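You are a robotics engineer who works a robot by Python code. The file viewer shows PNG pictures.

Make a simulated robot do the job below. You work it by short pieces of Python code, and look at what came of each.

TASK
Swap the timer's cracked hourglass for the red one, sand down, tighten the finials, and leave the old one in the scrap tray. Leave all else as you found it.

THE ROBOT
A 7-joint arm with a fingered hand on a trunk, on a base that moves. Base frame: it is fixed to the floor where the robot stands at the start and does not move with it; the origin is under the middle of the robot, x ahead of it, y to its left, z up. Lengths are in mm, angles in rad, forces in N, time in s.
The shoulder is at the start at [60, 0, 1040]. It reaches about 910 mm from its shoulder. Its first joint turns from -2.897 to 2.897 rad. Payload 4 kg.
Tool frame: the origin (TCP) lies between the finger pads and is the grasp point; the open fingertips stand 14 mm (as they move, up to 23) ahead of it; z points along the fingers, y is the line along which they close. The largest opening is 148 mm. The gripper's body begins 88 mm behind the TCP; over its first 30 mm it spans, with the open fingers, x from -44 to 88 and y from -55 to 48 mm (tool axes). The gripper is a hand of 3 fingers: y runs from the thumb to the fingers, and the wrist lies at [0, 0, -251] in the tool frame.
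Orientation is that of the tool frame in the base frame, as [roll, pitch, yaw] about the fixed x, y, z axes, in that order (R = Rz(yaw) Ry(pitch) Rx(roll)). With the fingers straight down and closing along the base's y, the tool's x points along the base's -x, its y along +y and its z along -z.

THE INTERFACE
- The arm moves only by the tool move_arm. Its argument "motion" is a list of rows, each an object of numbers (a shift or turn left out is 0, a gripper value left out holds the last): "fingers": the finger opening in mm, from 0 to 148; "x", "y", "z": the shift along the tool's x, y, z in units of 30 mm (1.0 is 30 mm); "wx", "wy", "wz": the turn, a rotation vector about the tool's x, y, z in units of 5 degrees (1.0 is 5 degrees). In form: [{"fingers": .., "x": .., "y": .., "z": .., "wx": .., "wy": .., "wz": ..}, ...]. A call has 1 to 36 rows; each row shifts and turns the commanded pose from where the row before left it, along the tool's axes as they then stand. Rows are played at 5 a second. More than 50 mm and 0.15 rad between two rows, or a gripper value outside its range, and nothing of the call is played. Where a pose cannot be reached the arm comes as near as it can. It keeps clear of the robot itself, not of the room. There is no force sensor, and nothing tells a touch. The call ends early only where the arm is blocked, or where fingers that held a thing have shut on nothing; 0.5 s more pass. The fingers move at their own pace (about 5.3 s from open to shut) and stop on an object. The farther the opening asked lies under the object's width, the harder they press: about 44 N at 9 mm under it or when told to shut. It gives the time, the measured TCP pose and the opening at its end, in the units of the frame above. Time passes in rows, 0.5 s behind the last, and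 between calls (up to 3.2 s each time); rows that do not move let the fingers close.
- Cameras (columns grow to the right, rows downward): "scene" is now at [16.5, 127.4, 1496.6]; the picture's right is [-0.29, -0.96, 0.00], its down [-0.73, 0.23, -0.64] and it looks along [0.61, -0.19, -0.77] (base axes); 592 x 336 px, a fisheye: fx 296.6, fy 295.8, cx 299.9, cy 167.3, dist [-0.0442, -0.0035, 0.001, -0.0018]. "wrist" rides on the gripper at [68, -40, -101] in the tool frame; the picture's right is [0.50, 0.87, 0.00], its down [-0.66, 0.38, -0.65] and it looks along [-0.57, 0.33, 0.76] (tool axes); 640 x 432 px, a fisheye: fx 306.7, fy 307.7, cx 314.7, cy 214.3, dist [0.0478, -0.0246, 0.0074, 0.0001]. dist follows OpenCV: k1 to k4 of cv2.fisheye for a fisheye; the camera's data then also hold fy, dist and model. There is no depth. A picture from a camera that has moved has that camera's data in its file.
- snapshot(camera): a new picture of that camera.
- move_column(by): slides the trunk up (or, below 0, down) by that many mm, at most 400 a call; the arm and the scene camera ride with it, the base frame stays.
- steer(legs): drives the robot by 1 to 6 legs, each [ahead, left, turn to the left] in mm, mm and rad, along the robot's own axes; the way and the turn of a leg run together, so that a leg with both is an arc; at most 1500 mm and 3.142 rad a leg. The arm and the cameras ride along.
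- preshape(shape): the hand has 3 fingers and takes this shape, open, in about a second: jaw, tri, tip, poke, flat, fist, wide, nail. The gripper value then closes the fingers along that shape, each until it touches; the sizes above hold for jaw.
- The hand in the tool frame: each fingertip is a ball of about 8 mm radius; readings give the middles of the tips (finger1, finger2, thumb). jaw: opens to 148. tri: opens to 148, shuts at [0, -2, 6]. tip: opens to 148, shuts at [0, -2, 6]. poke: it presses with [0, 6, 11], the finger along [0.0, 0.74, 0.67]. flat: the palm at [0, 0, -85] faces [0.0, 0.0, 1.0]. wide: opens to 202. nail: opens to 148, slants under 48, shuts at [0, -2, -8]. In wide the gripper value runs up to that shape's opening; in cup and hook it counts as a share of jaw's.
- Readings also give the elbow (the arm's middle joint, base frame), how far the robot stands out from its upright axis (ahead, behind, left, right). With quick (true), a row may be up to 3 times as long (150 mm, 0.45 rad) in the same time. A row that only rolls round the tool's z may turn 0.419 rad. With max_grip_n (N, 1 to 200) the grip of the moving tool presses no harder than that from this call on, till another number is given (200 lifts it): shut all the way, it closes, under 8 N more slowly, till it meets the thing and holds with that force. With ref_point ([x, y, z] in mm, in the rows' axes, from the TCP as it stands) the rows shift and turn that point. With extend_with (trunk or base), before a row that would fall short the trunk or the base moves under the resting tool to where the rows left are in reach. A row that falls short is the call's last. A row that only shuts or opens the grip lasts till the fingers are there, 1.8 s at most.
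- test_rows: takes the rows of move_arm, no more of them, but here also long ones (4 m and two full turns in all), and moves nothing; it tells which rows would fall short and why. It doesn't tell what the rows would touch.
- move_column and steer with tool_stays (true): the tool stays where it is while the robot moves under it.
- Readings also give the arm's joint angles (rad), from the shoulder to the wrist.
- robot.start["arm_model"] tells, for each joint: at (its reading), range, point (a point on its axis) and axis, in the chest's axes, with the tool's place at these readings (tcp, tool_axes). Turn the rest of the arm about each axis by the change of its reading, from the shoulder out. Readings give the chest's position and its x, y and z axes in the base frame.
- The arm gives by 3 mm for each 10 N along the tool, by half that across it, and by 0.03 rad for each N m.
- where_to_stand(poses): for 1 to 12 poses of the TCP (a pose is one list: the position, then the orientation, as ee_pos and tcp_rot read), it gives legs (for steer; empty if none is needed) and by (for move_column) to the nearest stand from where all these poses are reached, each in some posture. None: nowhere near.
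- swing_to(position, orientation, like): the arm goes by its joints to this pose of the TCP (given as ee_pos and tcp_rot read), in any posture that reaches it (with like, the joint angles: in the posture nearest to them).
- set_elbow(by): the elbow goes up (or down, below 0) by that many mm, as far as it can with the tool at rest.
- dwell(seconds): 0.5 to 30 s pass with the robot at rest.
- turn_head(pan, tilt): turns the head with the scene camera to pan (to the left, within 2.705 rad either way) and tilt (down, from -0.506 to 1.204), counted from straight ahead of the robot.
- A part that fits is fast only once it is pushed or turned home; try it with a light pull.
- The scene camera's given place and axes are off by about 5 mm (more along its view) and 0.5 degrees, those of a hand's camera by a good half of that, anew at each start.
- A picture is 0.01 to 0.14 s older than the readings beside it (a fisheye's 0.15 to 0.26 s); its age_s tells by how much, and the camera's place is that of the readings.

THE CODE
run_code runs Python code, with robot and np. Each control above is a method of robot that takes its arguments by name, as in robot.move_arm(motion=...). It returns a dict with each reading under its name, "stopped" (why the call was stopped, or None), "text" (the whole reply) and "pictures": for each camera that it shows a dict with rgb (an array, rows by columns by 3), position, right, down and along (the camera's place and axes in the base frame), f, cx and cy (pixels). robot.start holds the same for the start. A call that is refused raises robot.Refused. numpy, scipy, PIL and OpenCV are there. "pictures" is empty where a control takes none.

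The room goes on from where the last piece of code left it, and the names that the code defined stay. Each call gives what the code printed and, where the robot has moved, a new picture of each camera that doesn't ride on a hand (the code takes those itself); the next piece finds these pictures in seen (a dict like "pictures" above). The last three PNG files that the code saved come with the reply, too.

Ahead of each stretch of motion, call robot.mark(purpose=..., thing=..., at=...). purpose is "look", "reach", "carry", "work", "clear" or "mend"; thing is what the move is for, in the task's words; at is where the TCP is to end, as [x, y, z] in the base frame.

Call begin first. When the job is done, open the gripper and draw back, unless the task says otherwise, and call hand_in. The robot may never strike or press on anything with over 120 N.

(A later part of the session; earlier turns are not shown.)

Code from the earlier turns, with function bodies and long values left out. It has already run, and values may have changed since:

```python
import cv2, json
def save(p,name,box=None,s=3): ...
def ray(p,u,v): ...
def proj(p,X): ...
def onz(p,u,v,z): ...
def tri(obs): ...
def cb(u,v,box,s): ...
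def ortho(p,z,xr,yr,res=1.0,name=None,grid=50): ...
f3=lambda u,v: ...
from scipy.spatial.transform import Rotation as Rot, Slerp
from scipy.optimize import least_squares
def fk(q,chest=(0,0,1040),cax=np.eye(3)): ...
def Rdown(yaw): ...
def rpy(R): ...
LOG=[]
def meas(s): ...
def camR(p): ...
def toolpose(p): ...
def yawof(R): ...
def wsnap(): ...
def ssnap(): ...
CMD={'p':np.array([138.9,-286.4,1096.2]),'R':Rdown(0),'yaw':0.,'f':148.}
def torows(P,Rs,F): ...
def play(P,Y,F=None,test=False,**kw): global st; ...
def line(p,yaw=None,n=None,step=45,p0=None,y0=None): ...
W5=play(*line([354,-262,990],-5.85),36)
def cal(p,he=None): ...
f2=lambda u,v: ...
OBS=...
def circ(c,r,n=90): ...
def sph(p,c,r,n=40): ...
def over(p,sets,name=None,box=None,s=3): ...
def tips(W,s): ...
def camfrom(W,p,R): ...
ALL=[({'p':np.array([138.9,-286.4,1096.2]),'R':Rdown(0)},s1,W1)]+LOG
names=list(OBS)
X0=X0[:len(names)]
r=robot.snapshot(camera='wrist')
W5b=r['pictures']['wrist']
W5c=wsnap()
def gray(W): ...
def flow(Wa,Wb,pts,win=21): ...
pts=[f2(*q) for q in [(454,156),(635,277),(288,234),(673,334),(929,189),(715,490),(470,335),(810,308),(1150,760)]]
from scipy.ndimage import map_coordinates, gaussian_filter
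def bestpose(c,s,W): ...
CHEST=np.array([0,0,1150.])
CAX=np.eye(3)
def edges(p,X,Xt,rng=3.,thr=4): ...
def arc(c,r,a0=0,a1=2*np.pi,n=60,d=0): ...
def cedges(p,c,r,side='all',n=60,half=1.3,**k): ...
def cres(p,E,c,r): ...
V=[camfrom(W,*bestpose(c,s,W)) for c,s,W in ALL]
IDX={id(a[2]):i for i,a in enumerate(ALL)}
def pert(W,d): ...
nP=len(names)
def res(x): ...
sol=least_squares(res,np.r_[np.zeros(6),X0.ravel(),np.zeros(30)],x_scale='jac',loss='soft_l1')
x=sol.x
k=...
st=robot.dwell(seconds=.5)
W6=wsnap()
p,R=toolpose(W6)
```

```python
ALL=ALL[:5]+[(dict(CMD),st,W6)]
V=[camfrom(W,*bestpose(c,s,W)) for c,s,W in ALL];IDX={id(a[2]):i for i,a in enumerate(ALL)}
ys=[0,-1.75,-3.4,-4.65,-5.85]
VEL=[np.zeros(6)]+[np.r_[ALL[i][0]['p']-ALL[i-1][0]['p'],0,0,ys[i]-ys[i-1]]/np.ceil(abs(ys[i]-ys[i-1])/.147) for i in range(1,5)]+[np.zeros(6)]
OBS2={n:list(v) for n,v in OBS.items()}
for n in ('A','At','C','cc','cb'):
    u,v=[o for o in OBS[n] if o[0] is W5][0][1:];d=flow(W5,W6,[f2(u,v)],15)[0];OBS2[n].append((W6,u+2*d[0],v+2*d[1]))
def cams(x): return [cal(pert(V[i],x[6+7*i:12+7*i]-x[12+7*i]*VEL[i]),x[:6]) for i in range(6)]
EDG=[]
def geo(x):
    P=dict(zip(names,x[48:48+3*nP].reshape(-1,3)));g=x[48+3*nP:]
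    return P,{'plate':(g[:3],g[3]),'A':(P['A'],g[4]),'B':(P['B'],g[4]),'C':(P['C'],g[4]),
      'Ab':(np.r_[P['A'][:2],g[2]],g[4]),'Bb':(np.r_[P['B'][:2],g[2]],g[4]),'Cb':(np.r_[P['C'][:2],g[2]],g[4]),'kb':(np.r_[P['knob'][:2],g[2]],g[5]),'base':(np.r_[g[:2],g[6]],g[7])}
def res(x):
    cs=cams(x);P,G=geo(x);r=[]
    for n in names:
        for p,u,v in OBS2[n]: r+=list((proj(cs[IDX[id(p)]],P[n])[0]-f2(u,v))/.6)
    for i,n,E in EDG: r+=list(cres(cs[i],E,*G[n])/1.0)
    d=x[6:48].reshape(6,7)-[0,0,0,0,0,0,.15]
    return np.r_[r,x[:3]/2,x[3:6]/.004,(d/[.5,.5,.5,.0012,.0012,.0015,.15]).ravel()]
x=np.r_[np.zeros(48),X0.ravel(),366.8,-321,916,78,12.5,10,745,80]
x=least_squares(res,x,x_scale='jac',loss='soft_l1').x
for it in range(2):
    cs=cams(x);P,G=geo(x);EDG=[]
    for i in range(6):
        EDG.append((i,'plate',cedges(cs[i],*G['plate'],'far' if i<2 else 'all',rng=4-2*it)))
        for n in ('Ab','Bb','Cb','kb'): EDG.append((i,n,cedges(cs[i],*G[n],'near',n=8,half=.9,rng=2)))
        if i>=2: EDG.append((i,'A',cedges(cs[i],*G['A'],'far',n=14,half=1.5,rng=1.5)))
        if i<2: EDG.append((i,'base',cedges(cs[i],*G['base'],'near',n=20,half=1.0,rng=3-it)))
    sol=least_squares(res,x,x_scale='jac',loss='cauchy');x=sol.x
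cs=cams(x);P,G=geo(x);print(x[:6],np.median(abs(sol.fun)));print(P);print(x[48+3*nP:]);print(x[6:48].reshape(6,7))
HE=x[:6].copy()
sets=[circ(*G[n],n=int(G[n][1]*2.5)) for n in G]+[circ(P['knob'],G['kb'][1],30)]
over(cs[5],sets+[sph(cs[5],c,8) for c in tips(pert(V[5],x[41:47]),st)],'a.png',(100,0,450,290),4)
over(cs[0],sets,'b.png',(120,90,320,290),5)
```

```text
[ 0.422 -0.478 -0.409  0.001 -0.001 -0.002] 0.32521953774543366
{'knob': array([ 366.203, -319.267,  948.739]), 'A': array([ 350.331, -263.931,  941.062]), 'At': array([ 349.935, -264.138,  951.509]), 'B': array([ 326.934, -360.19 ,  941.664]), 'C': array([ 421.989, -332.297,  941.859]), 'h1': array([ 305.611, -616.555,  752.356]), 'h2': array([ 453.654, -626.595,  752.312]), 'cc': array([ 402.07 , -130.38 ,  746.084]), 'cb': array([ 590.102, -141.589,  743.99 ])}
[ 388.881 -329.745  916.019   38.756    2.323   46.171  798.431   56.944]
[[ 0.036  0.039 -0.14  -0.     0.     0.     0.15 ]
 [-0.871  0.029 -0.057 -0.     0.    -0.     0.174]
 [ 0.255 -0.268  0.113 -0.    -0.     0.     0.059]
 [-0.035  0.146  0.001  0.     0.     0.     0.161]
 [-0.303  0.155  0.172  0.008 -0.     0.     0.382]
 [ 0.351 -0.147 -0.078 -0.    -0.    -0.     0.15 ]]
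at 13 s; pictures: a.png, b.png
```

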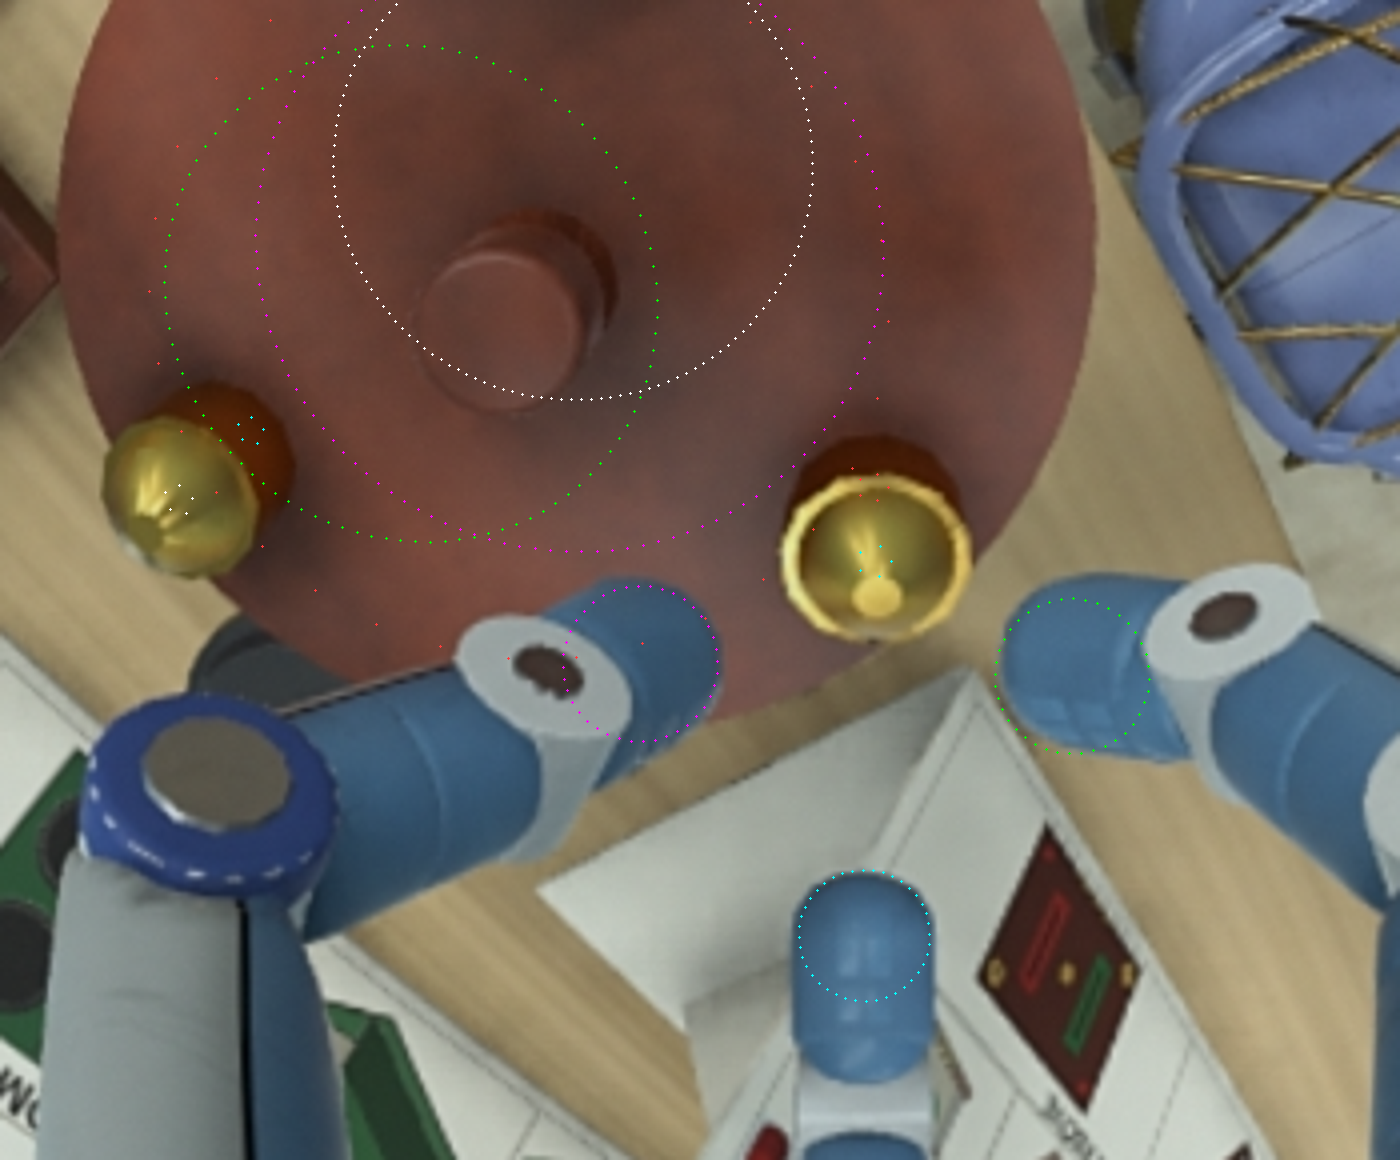

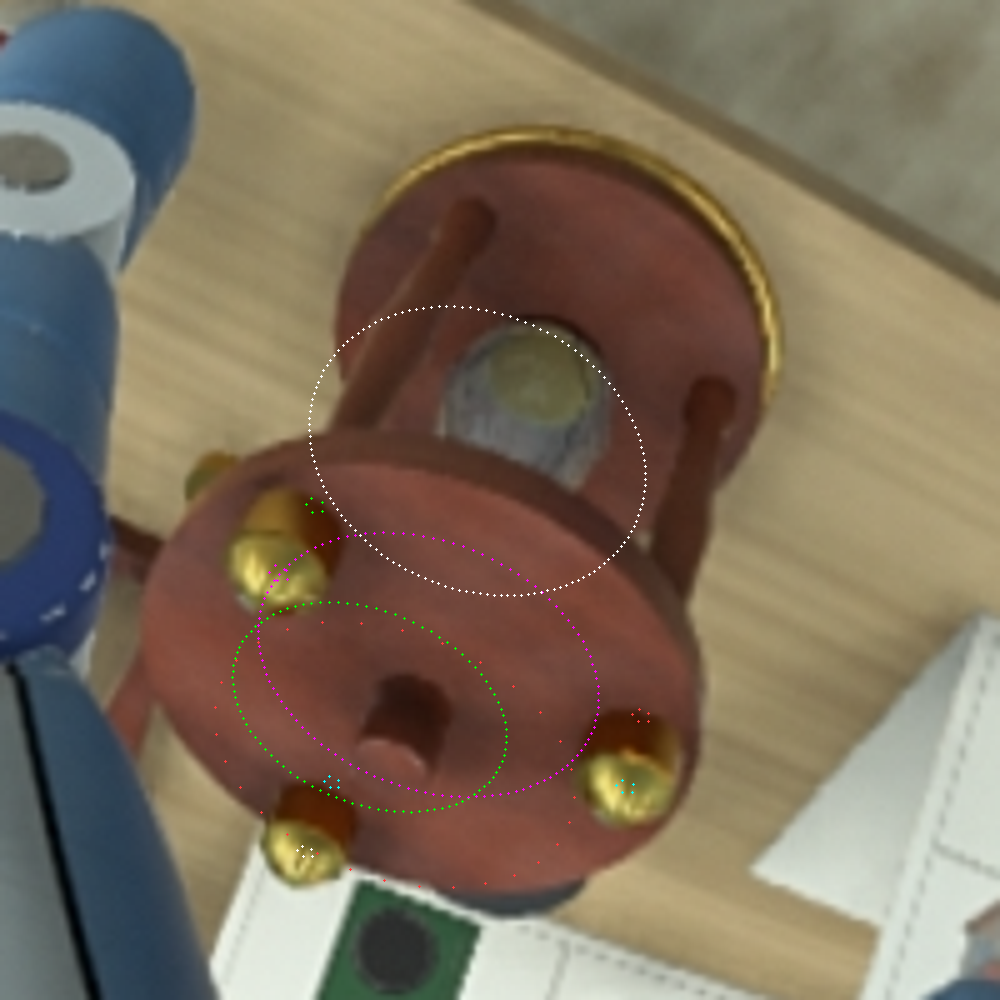

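```python
x[48+3*nP:]=[366.4,-319,921,76,12.2,10,746,79]
for it in range(2):
    cs=cams(x);P,G=geo(x);EDG=[]
    for i in (0,1,2,3,5):
        EDG.append((i,'plate',cedges(cs[i],*G['plate'],'far' if i<2 else 'all',rng=4-2*it)))
        for n in ('Ab','Bb','Cb','kb'): EDG.append((i,n,cedges(cs[i],*G[n],'near',n=8,half=.9,rng=2)))
        if i>=2: EDG.append((i,'A',cedges(cs[i],*G['A'],'far',n=14,half=1.5,rng=1.5)))
        if i<2: EDG.append((i,'base',cedges(cs[i],*G['base'],'near',n=20,half=1.0,rng=3-it)))
    sol=least_squares(res,x,x_scale='jac',loss='cauchy');x=sol.x
cs=cams(x);P,G=geo(x);print(x[:6],np.median(abs(sol.fun)));print(P);print(x[48+3*nP:]);print(x[6:48].reshape(6,7))
HE=x[:6].copy()
sets=[circ(*G[n],n=int(G[n][1]*2.5)) for n in G]+[circ(P['knob'],G['kb'][1],30)]
over(cs[5],sets+[sph(cs[5],c,8) for c in tips(pert(V[5],x[41:47]),st)],'a.png',(100,0,450,290),4)
over(cs[0],sets,'b.png',(120,90,320,290),5)
# finger joints in tool frame (radial, z)
WT=cal(camfrom(W6,np.zeros(3),np.eye(3)))
def fj(u,v,az,off):
    o,d=ray(WT,*f2(u,v));e=np.array([np.cos(az),np.sin(az),0]);n=np.array([-e[1],e[0],0]);n*=np.sign(n@o)
    X=o+d*(off-o@n)/(d@n);return np.array([X@e,X[2]]).round(1)
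for w_,a,b,c,d in [(148,(1009,244),(1048,381),(249,243),(218,382)),(105,(968,259),(1063,381),(319,277),(191,383)),(80,(911,276),(1029,381),(382,300),(225,381)),(55,(856,291),(986,382),(434,319),(271,382)),(36,(810,308),(942,388),(474,335),(308,386))]:
    print(w_,'finger',fj(*a,np.pi/6,9),fj(*b,np.pi/6,10),'thumb',fj(*c,-np.pi/2,9),fj(*d,-np.pi/2,11))
```

```text
[-0.034 -0.559 -0.466  0.004  0.002 -0.001] 0.2368061751469591
{'knob': array([ 366.427, -319.431,  947.203]), 'A': array([ 350.245, -263.914,  939.572]), 'At': array([ 349.942, -264.1  ,  950.532]), 'B': array([ 326.759, -361.296,  938.937]), 'C': array([ 419.84 , -332.708,  944.095]), 'h1': array([ 306.136, -618.253,  747.864]), 'h2': array([ 455.285, -628.254,  747.418]), 'cc': array([ 401.08 , -130.465,  745.671]), 'cb': array([ 589.835, -141.013,  742.618])}
[ 366.536 -319.428  925.77    74.635   12.635   10.757  738.856   75.98 ]
[[-0.011  0.124  0.088  0.     0.     0.     0.15 ]
 [-1.386 -0.007 -0.277  0.     0.    -0.     0.167]
 [ 0.141 -0.217 -0.266 -0.    -0.     0.     0.095]
 [ 0.052  0.177  0.049  0.     0.     0.     0.2  ]
 [-0.328  0.125  0.297  0.01  -0.     0.     0.377]
 [ 0.292 -0.254  0.067 -0.    -0.     0.     0.15 ]]
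148 finger [ 77.3 -15.6] [ 65.9 -47.4] thumb [ 77.4 -15.6] [ 64.5 -48.1]
105 finger [ 69.6 -14.8] [ 67.6 -48.5] thumb [ 63.4 -16.4] [ 67.4 -50. ]
80 finger [ 59.7 -12.7] [ 63.8 -46.1] thumb [ 52.2 -15.2] [ 63.8 -47.4]
55 finger [ 50.1 -10.1] [ 58.9 -43.2] thumb [ 43.  -14.1] [ 58.7 -44.4]
36 finger [41.6 -9.1] [ 53.3 -41. ] thumb [ 35.6 -13.6] [ 54.2 -42.3]
at 13 s; pictures: a.png, b.png
```

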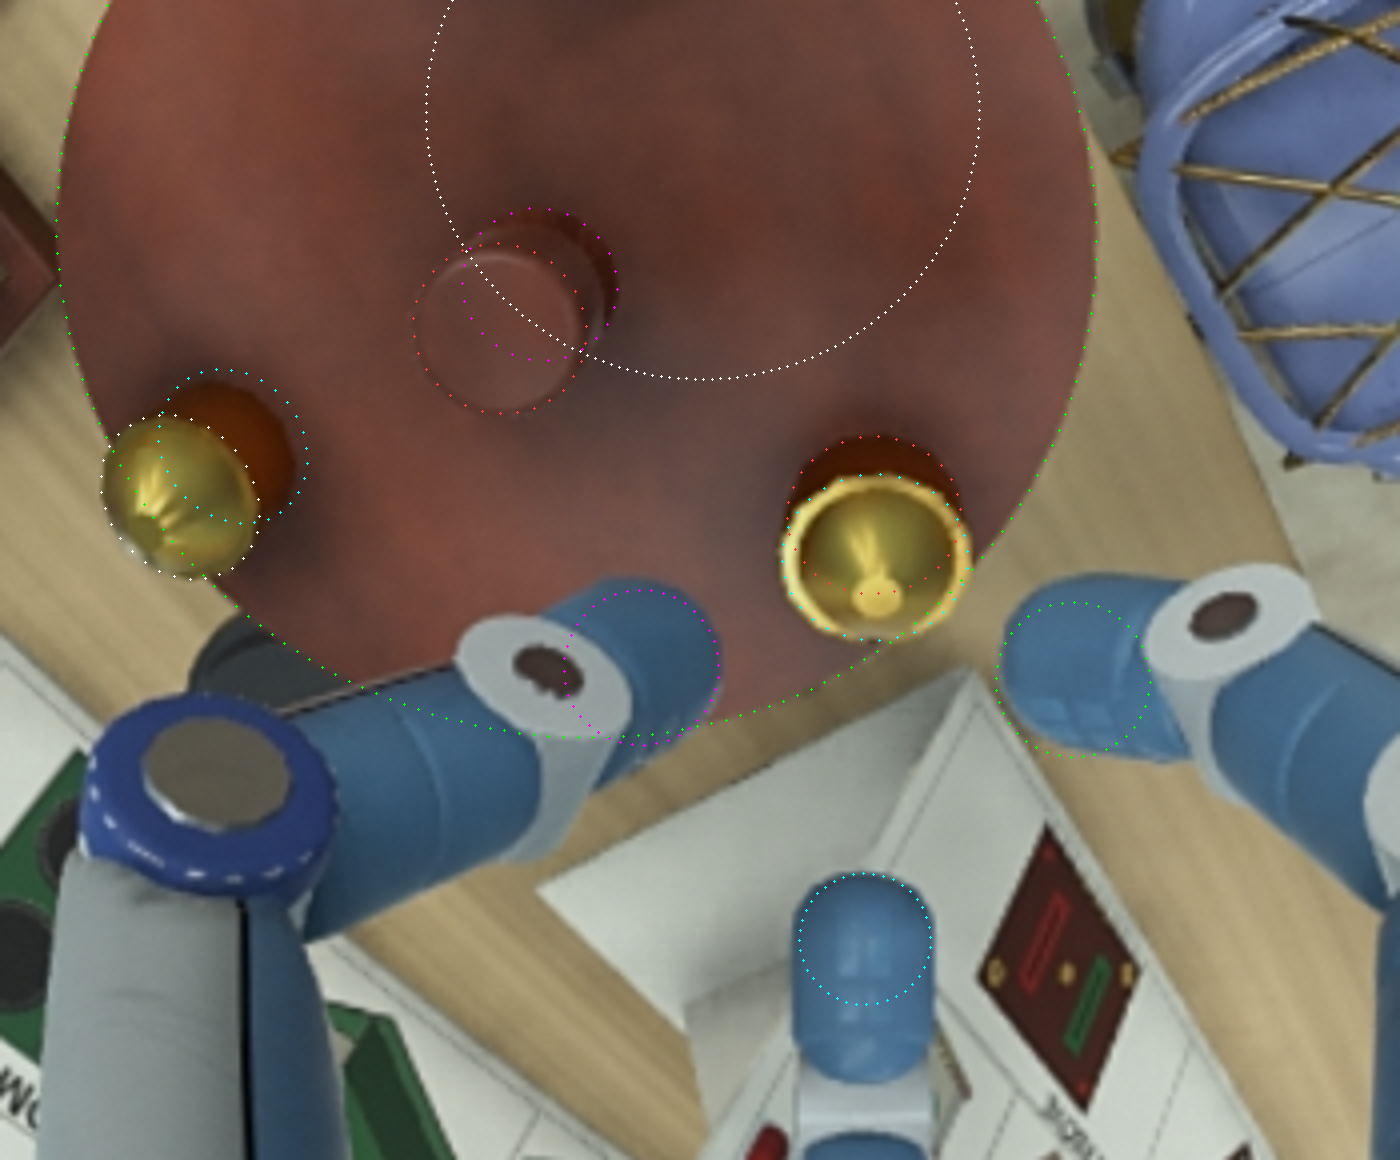

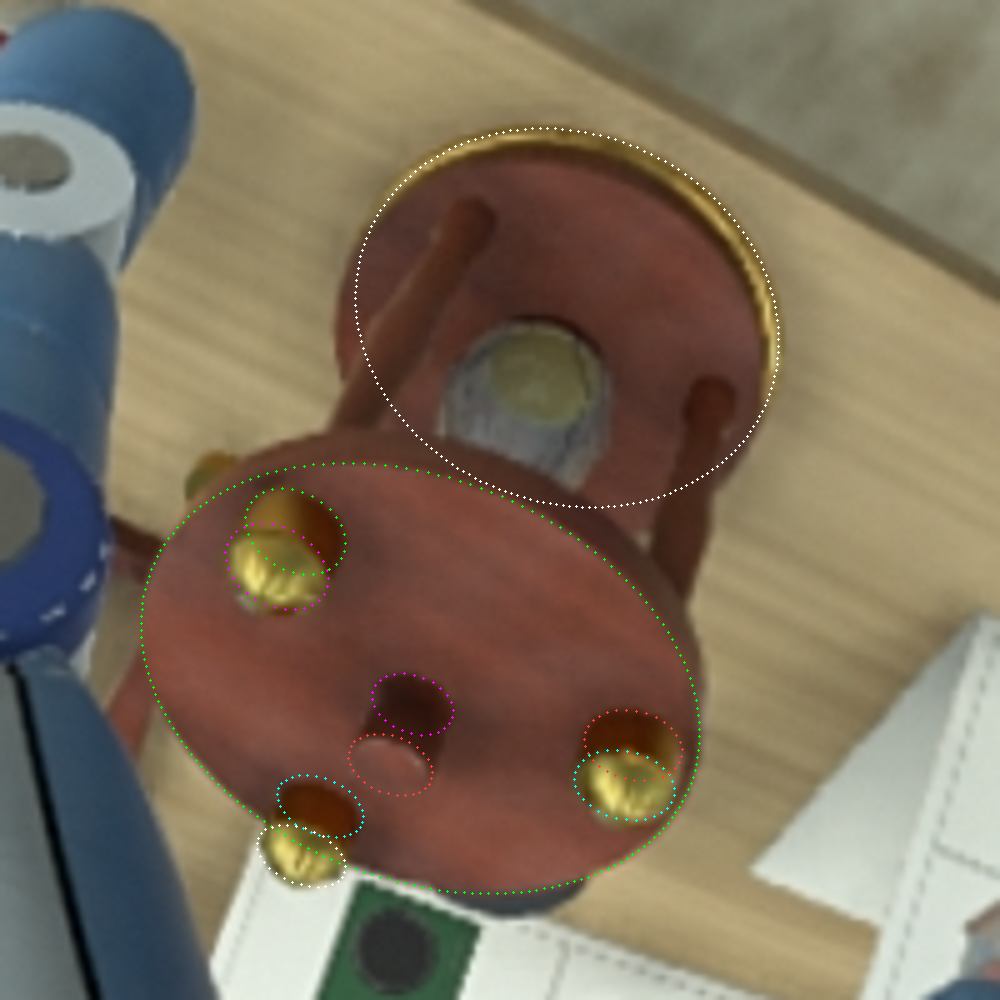

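```python
K=np.array([366.5,-319.4]);FA=np.array([350.2,-263.9]);FB=np.array([326.7,-361.3]);FC=np.array([422.7,-333.0])
def cat(*segs):
    return sum([list(s[0]) for s in segs],[]),sum([list(s[1]) for s in segs],[])
def hold(PY,n=1): return list(PY[0])+[PY[0][-1]]*n,list(PY[1])+[PY[1][-1]]*n
def still(n=1): return [CMD['p']]*n,[CMD['yaw']]*n
def C_(W=None):
    c,s,W=LOG[-1] if W is None else [l for l in LOG if l[2] is W][0]
    return cal(camfrom(W,*bestpose(c,s,W)))
robot.mark(purpose='reach',thing='first finial',at=[*FA,942])
y=CMD['yaw']
W=play([[*FA,968],[*FA,952],[*FA,944],[*FA,942],[*FA,942]],[y]*5,33)
def timer_sets(dz=(0,0,0)): return [circ([*K,925.8],74.6),circ([*K,947.2],10.7,24)]+[circ([*F,939.6+d],12.6,24) for F,d in zip((FA,FB,FC),dz)]
over(C_(),timer_sets(),'a.png',(100,0,500,330),3.5)
print(bestpose(*LOG[-1])[0]);save(ssnap(),'b.png',(350,130,470,250),8)
```

```text
t 14.0 stop None cmd [ 350.2 -263.9  942. ] -5.85 err [ 1.1  0.3 -2.2] [0.    0.001 0.001] w 34.1 q [-0.284, 1.281, -1.517, 2.087, 1.339, 1.382, 2.506]
[ 350.525 -264.471  941.46 ]
at 14 s; pictures: scene, a.png, b.png
```

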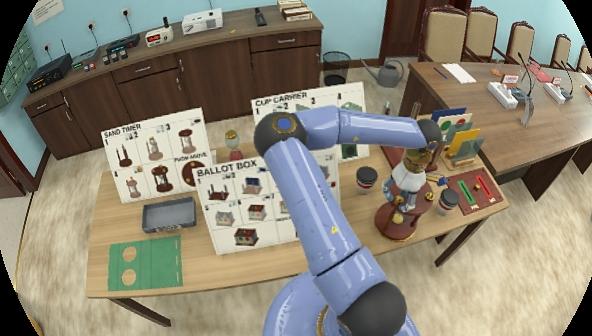

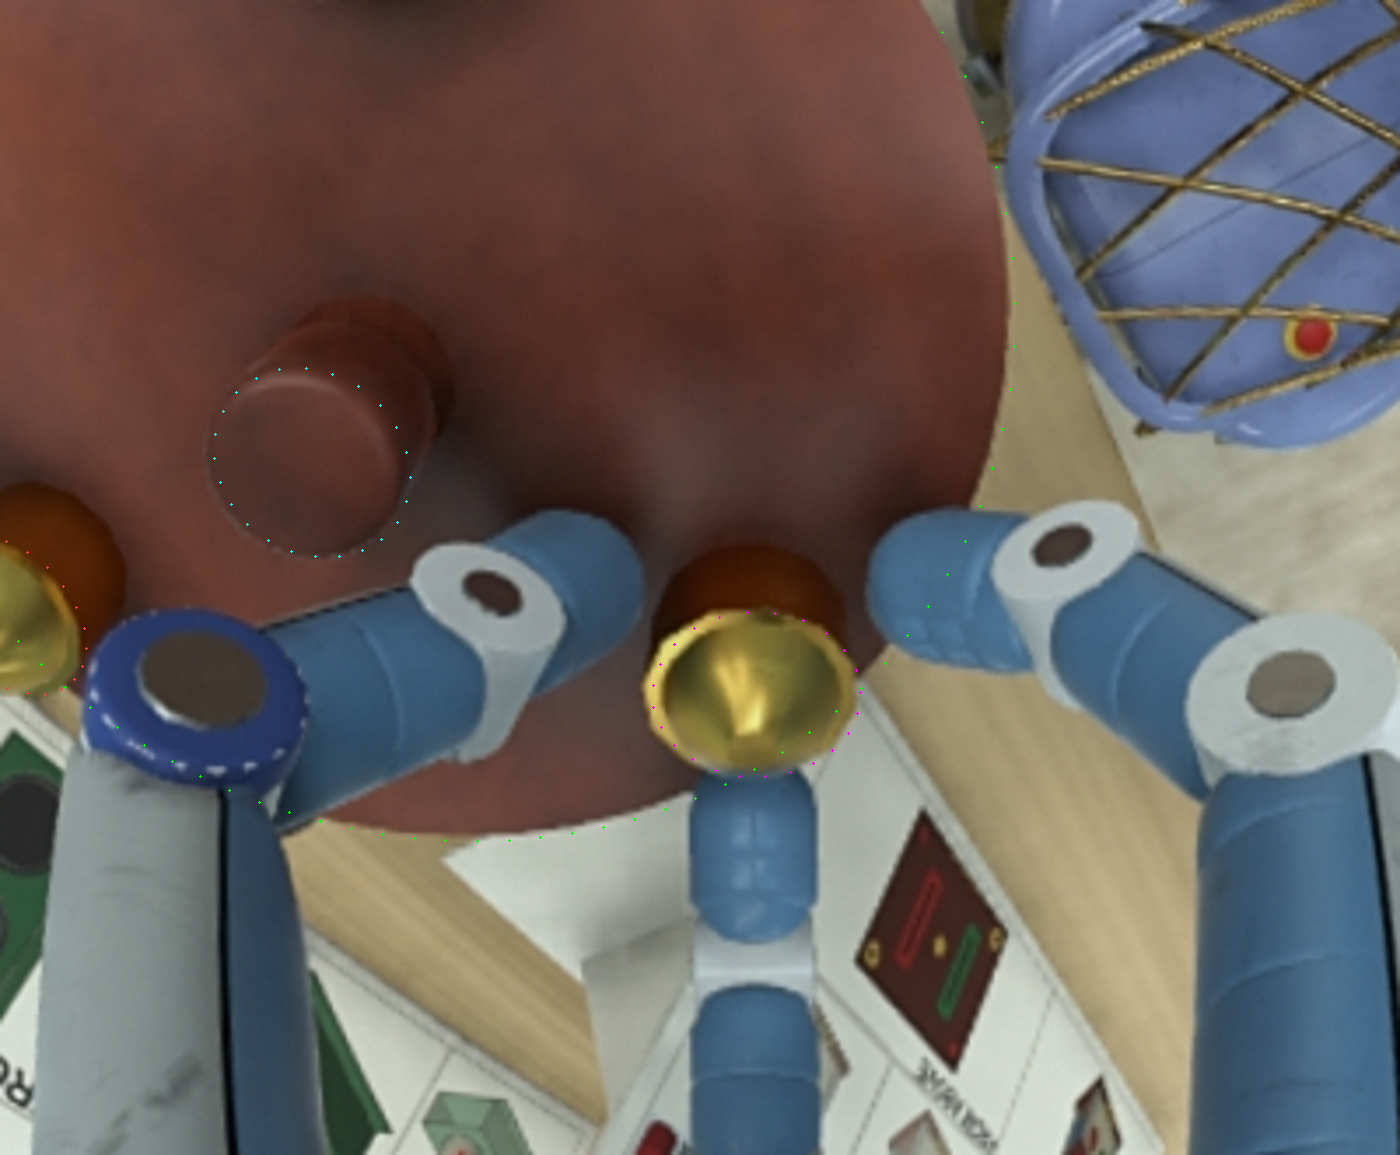

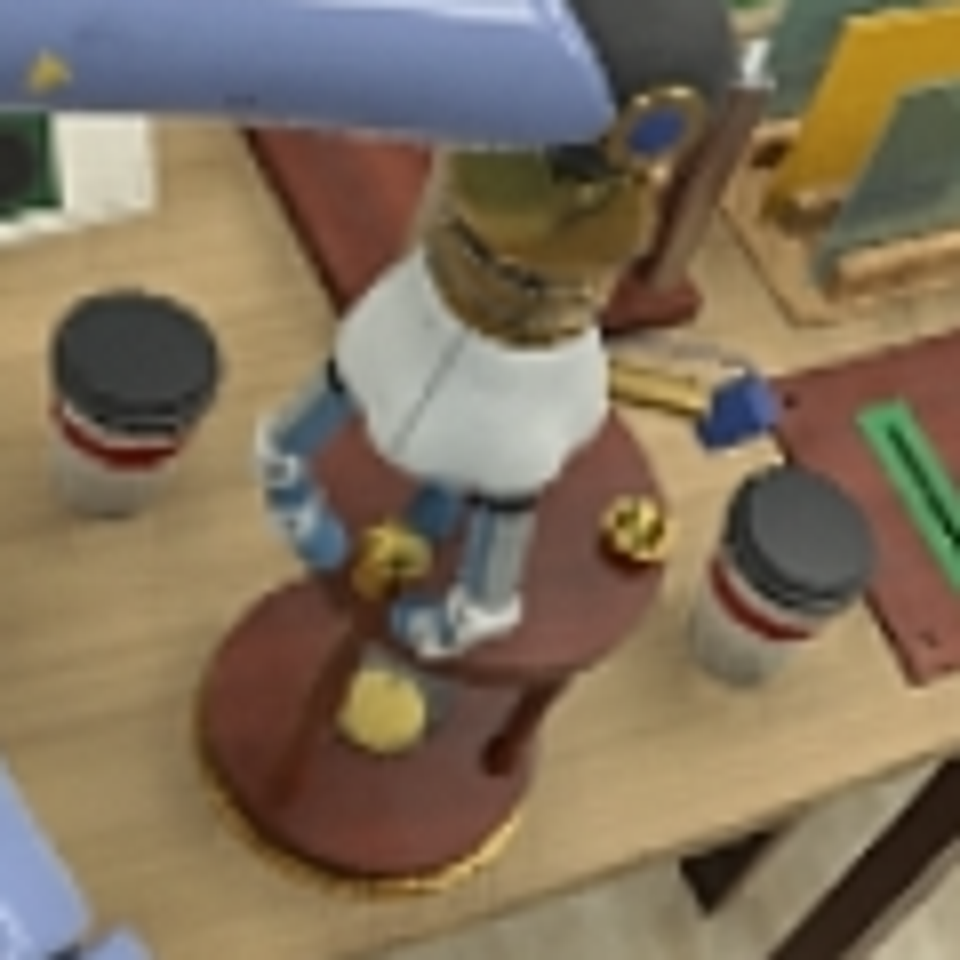

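```python
WA0=W
Wg=play(*still(2),0,max_grip_n=30)
print(st['fingertips'])
robot.mark(purpose='work',thing='first finial (unscrew)',at=[*FA,943])
W=play(*hold(line([*FA,942.1],-5.35,n=3)))
print(bestpose(*LOG[-1])[0],st['fingertips'])
over(C_(Wg),timer_sets(),'a.png',(100,0,500,330),3.5)
over(C_(),timer_sets(),'b.png',(100,0,500,330),3.5)
```

```text
t 16.1 stop None cmd [ 350.2 -263.9  942. ] -5.85 err [-1.8 -0.6 -1. ] [-0.001  0.007 -0.002] w 21.5 q [-0.284, 1.283, -1.517, 2.089, 1.337, 1.382, 2.51]
[[12.8, 5.6, 5.9], [-15.9, 8.5, 5.1], [-0.2, -17.0, 3.7]]
t 17.4 stop None cmd [ 350.2 -263.9  942.1] -5.35 err [ 0.6 -2.7 -1.4] [-0.002  0.006 -0.001] w 21.6 q [-0.279, 1.244, -1.494, 2.086, 1.312, 1.346, 2.016]
[ 349.21  -265.752  941.755] [[13.2, 7.0, 5.6], [-15.9, 8.5, 5.1], [-0.2, -17.0, 3.7]]
at 17 s; pictures: scene, a.png, b.png
```

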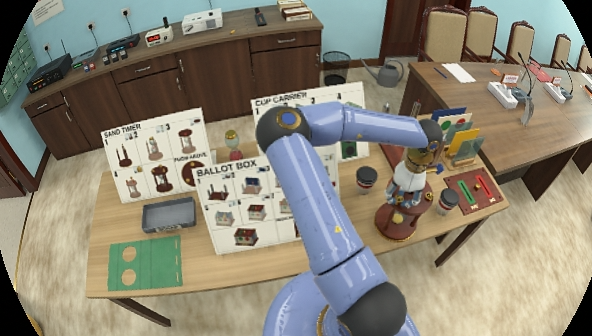

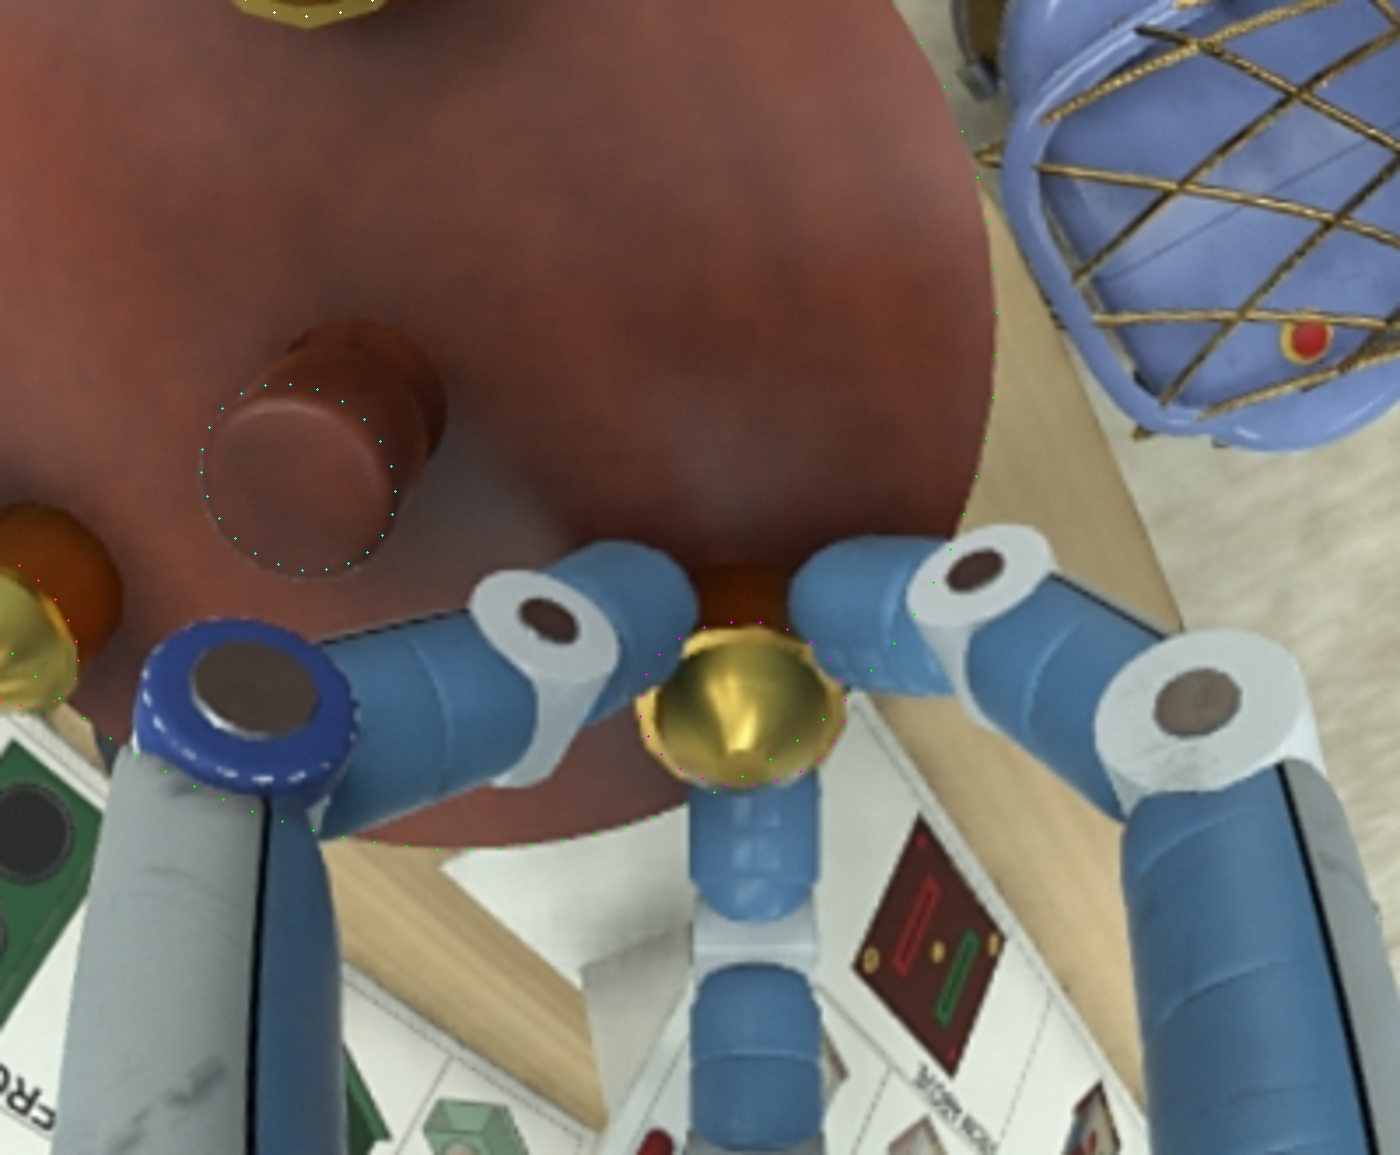

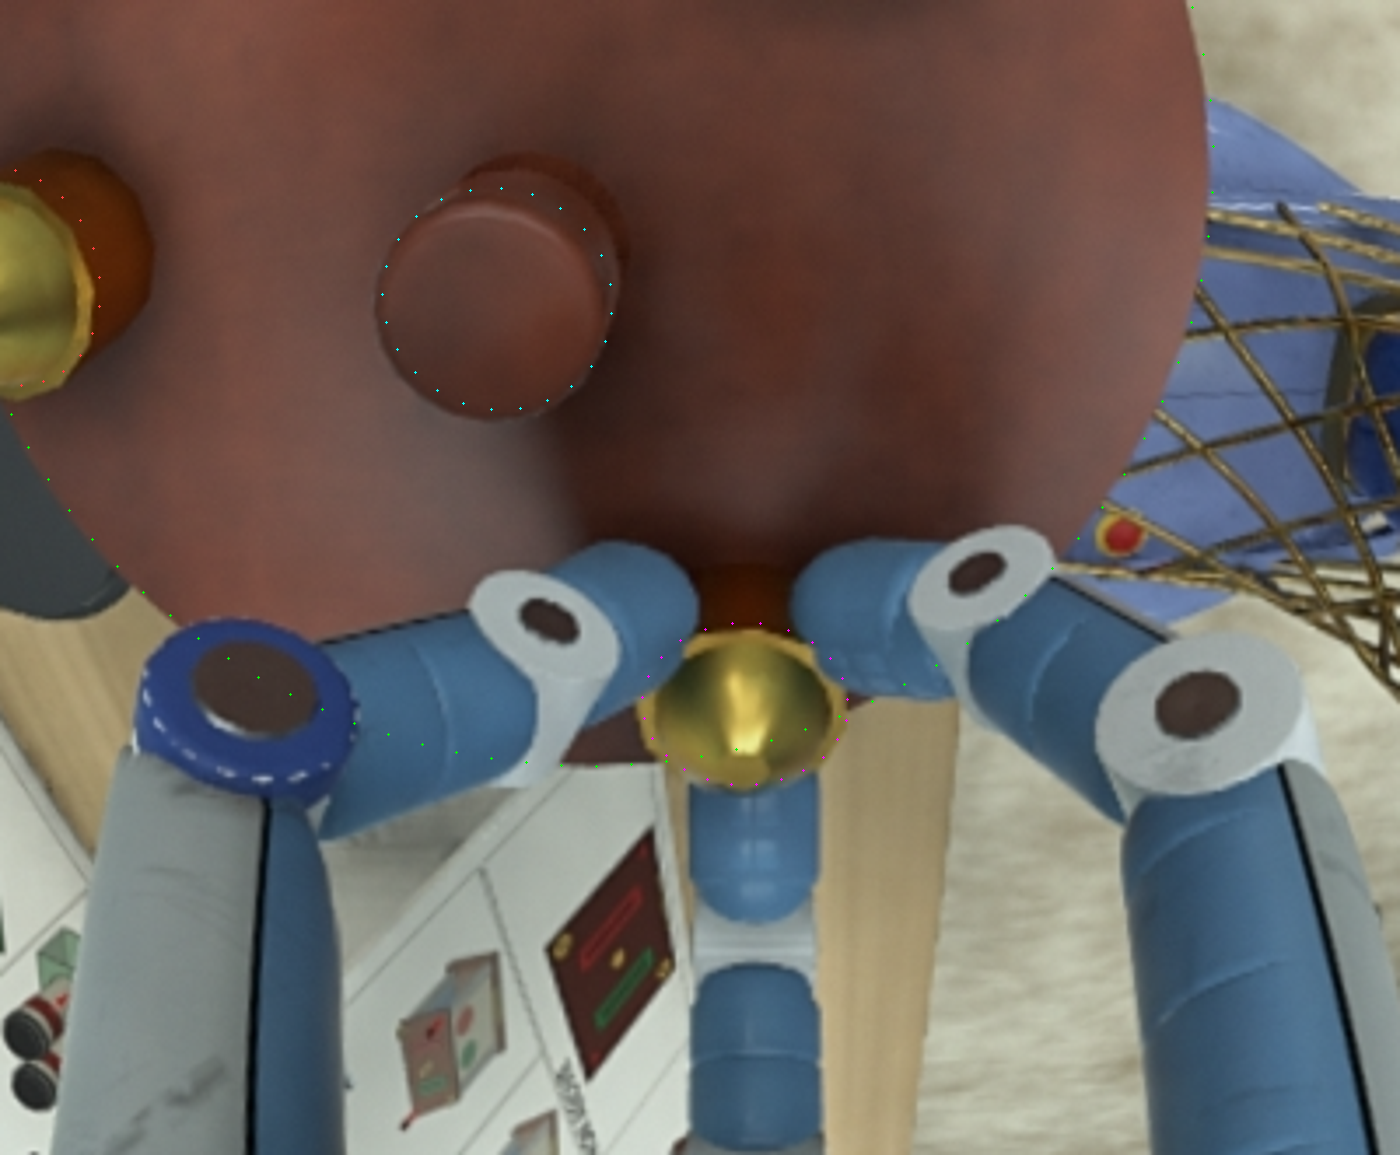

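```python
def T_(W): return cal(camfrom(W,np.zeros(3),Rdown(0)))   # hand-fixed frame, z up, x=-tool x
def fitc(p,c,r,side='far',fix=(2,3),n=24,half=1.5,rng=2.5):
    v=np.r_[c,r].astype(float);fr=[i for i in range(4) if i not in fix]
    for it in range(3):
        E=cedges(p,v[:3],v[3],side,n=n,half=half,rng=rng if it==0 else 1.5)
        def f(a):
            u=v.copy();u[fr]=a;return cres(p,E,u[:3],u[3])
        s=least_squares(f,v[fr],loss='cauchy',f_scale=.5);v[fr]=s.x
    return v,len(E),round(float(np.median(abs(s.fun))),2)
for W_ in (WA0,Wg,W): print(fitc(T_(W_),[0.5,-.5,-2],12.5,'all',n=40),fitc(C_(W_),[*K,925.8],74.6,'all',n=120))
g=np.array([1.2,-0.8])
def rz(a): return np.array([[np.cos(a),-np.sin(a)],[np.sin(a),np.cos(a)]])
def screw(F,y1,z1,step=.3,g_=None,y0=None,z0=None):
    g_=g if g_ is None else g_
    y0=CMD['yaw'] if y0 is None else y0;z0=CMD['p'][2] if z0 is None else z0
    n=int(np.ceil(abs(y1-y0)/step));t=np.arange(1,n+1)/n;Y=list(y0+(y1-y0)*t)
    return [np.r_[F-rz(y)@g_,z0+(z1-z0)*a] for y,a in zip(Y,t)],Y
play(*screw(FA,-0.5,944),test=True)
```

```text
(array([-0.213, -0.133, -2.   , 12.5  ]), 36, 0.43) (array([ 366.59 , -320.779,  925.8  ,   74.6  ]), 68, 0.33)
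(array([ 2.174,  0.668, -2.   , 12.5  ]), 24, 0.37) (array([ 366.693, -319.374,  925.8  ,   74.6  ]), 63, 0.35)
(array([ 2.265,  0.634, -2.   , 12.5  ]), 21, 0.37) (array([ 367.095, -319.357,  925.8  ,   74.6  ]), 48, 0.19)
every row is in reach
fingertips at the last pose, as now bent (base frame): [[342.0, -250.0, 937.0], [368.0, -262.0, 938.0], [342.0, -277.0, 939.0]]
at 17 s; pictures: scene
```

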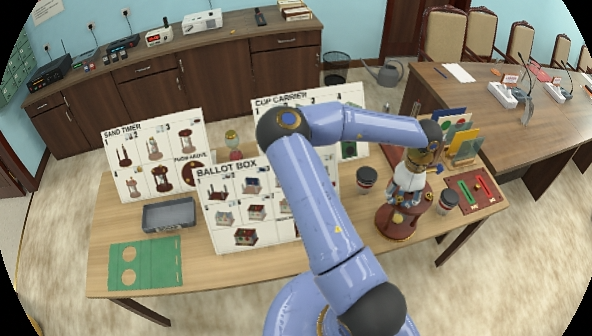

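```python
g=np.array([2.0,0.2])
try:
    W=play(*hold(screw(FA,-0.5,944)))
except robot.Refused as e:
    print(e)
else:
    print(bestpose(*LOG[-1])[0],st['fingertips'],st['elbow'])
    over(C_(),timer_sets((2,0,0)),'a.png',(100,0,500,330),3.5)
    print(fitc(T_(W),[2,.5,-2],12.5,'all',n=40),fitc(C_(W),[*K,925.8],74.6,'far',n=120))
    save(ssnap(),'b.png',(350,130,470,250),8)
```

```text
row 1 steps farther than a row can; nothing moved
at 17 s; pictures: scene
```

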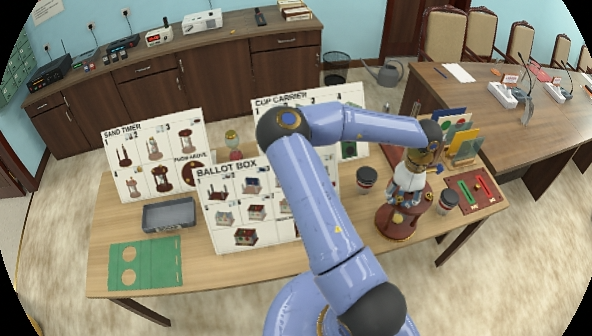

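```python
def screw2(F,y1,z1,step=.3,g_=None):
    y0=CMD['yaw'];a=y0+np.sign(y1-y0)*.14
    return cat(screw(F,a,CMD['p'][2],.15,g_),screw(F,y1,z1,step,g_,y0=a))
try:
    W=play(*hold(screw2(FA,-0.5,944)))
except robot.Refused as e:
    print(e)
    W=play(*hold(screw(FA,-0.5,944,.148)))
print(bestpose(*LOG[-1])[0],st['fingertips'],st['elbow'])
over(C_(),timer_sets((2,0,0)),'a.png',(100,0,500,330),3.5)
print(fitc(T_(W),[2,.5,-2],12.5,'all',n=40),fitc(C_(W),[*K,925.8],74.6,'far',n=120))
save(ssnap(),'b.png',(350,130,470,250),8)
```

```text
t 21.3 stop None cmd [ 348.3 -263.1  944. ] -0.5 err [ 1.5  0.2 -2.6] [ 0.004 -0.    -0.   ] w 22.2 q [0.031, 0.618, -0.866, 2.094, 0.705, 0.752, -2.424]
[ 348.582 -263.344  942.101] [[13.2, 7.0, 5.6], [-16.7, 9.9, 4.7], [-0.2, -17.0, 3.7]] [270.8, -34.7, 1410.0]
(array([ 2.776,  0.771, -2.   , 12.5  ]), 33, 0.4) (array([ 365.725, -319.028,  925.8  ,   74.6  ]), 75, 0.23)
at 21 s; pictures: scene, a.png, b.png
```

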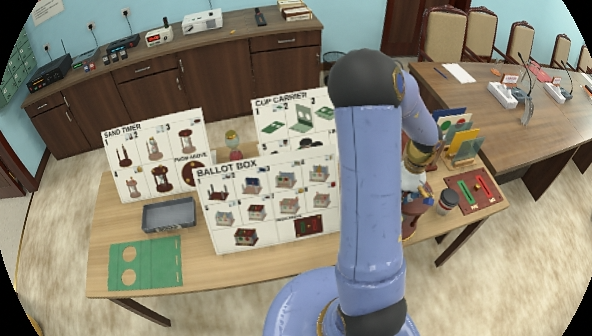

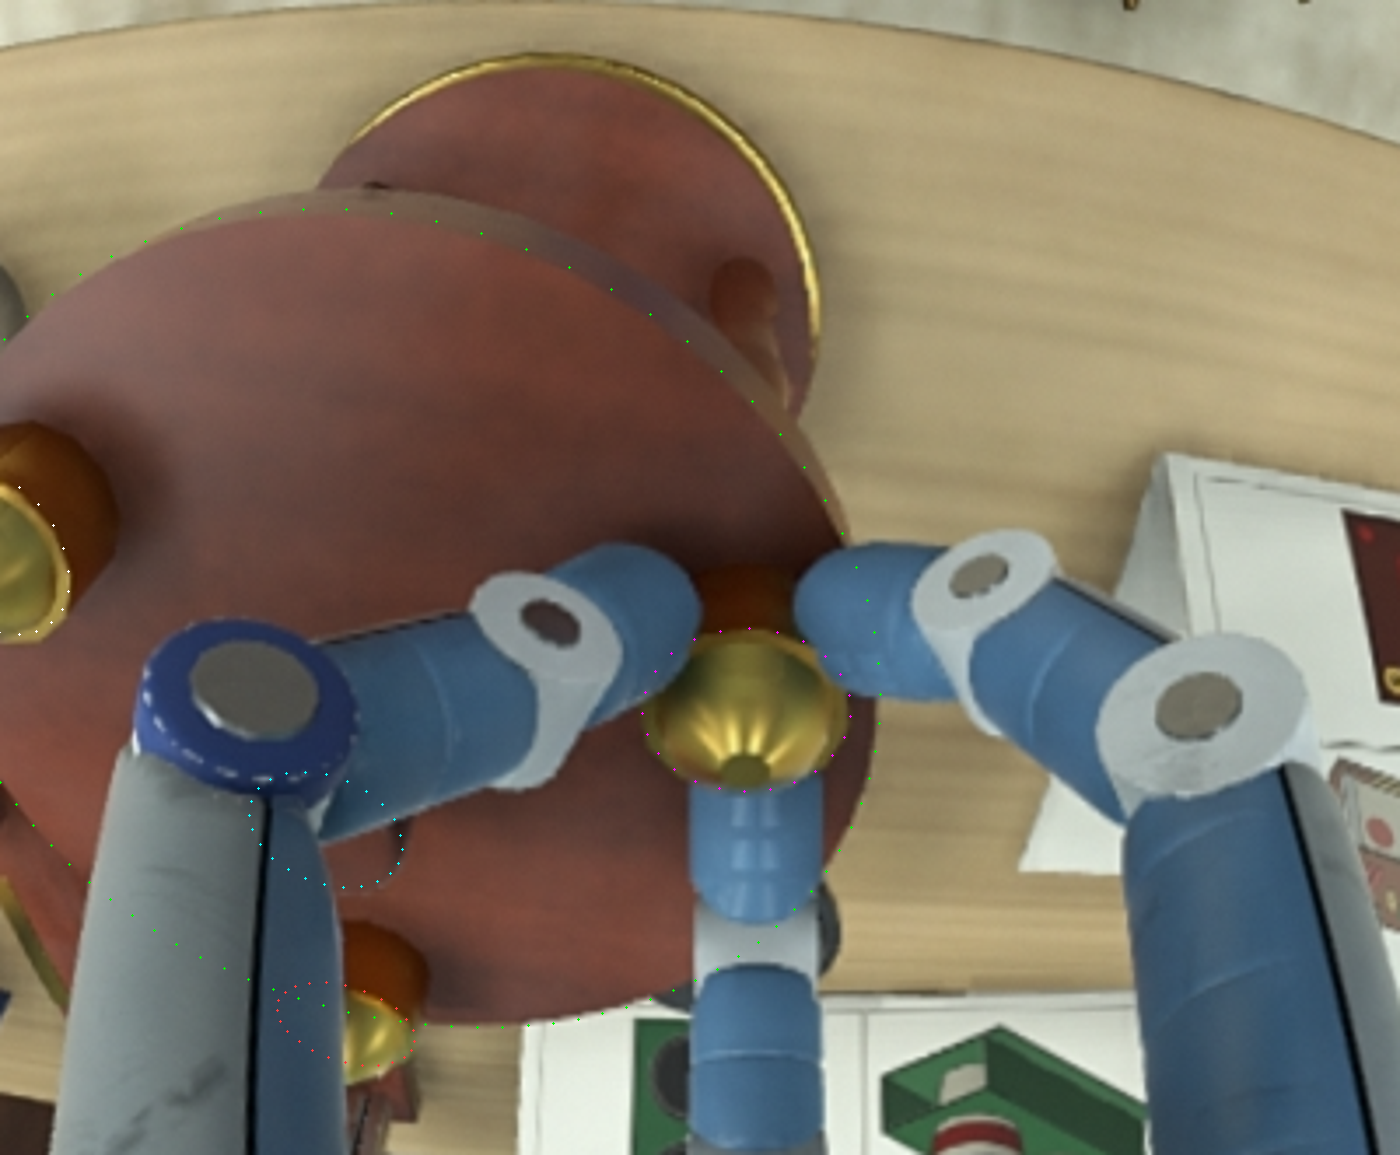

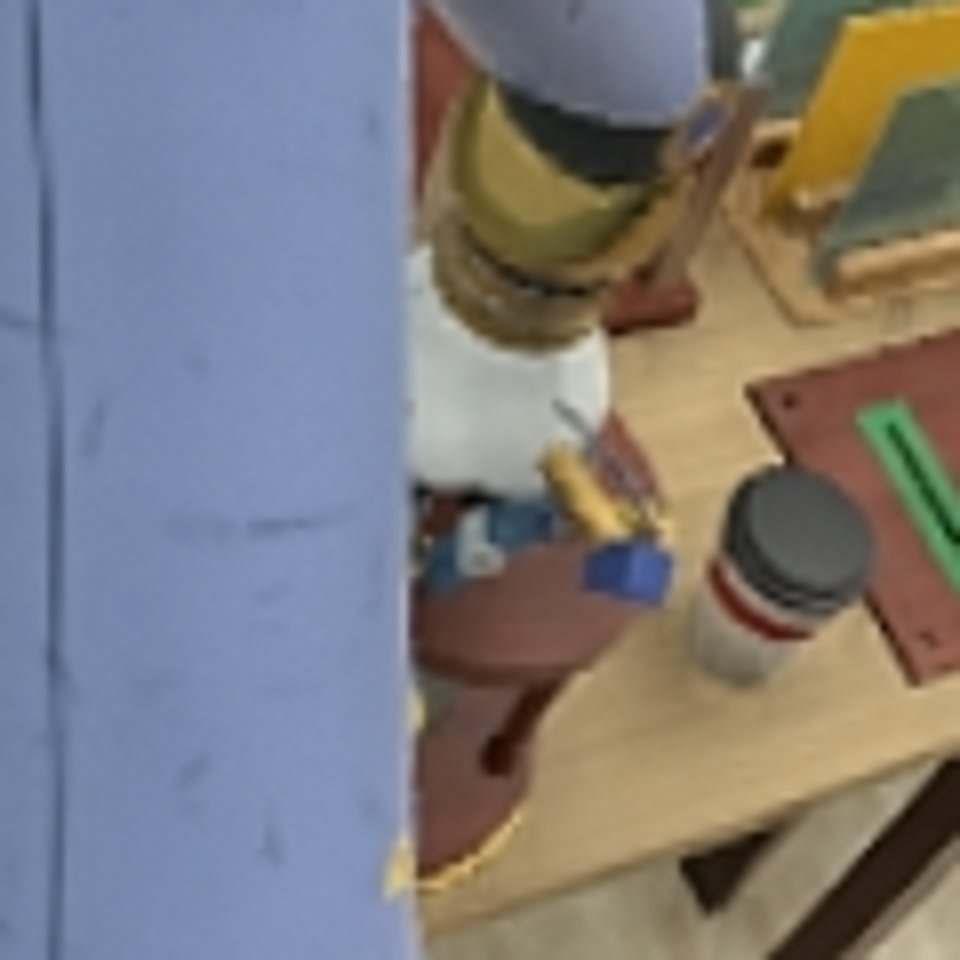

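```python
W=play(*hold(screw(FA,0.08,944.5)))
def rep(W=None):
    c,s,W=LOG[-1];p,R=bestpose(c,s,W)
    print('  best',p.round(1),'d',(p-c['p']).round(1),'rot',(1000*Rot.from_matrix(R@c['R'].T).as_rotvec()).round(1),'fk z',fk(s['joint angles'],CHEST,CAX)[0][2].round(1),'chest',s['chest position'],'tips',s['fingertips'],'elbow',s['elbow'])
    return p-c['p']
rep()
print(fitc(T_(W),[2,.5,-2],12.5,'all',n=40),fitc(C_(W),[*K,925.8],74.6,'all',n=120,fix=(3,)))
over(C_(),timer_sets((1,0,0)),'a.png',(50,0,500,360),3.5)
```

```text
t 22.2 stop None cmd [ 348.2 -264.3  944.5] 0.08 err [-0.2  0.2 -2.1] [ 0.002 -0.001  0.008] w 22.2 q [0.192, 0.531, -0.658, 2.094, 0.518, 0.681, -2.855]
  best [ 348.  -264.2  943.2] d [-0.2  0.  -1.3] rot [ 2.  -0.9  7.4] fk z 943.5 chest [-0.7, 0.9, 1148.3] tips [[12.2, 7.5, 5.6], [-16.2, 9.4, 4.4], [-0.2, -17.0, 3.7]] elbow [245.0, -59.6, 1425.3]
(array([ 3.042,  0.822, -2.   , 12.5  ]), 32, 0.61) (array([ 367.884, -319.435,  926.579,   74.6  ]), 40, 0.46)
at 22 s; pictures: scene, a.png
```

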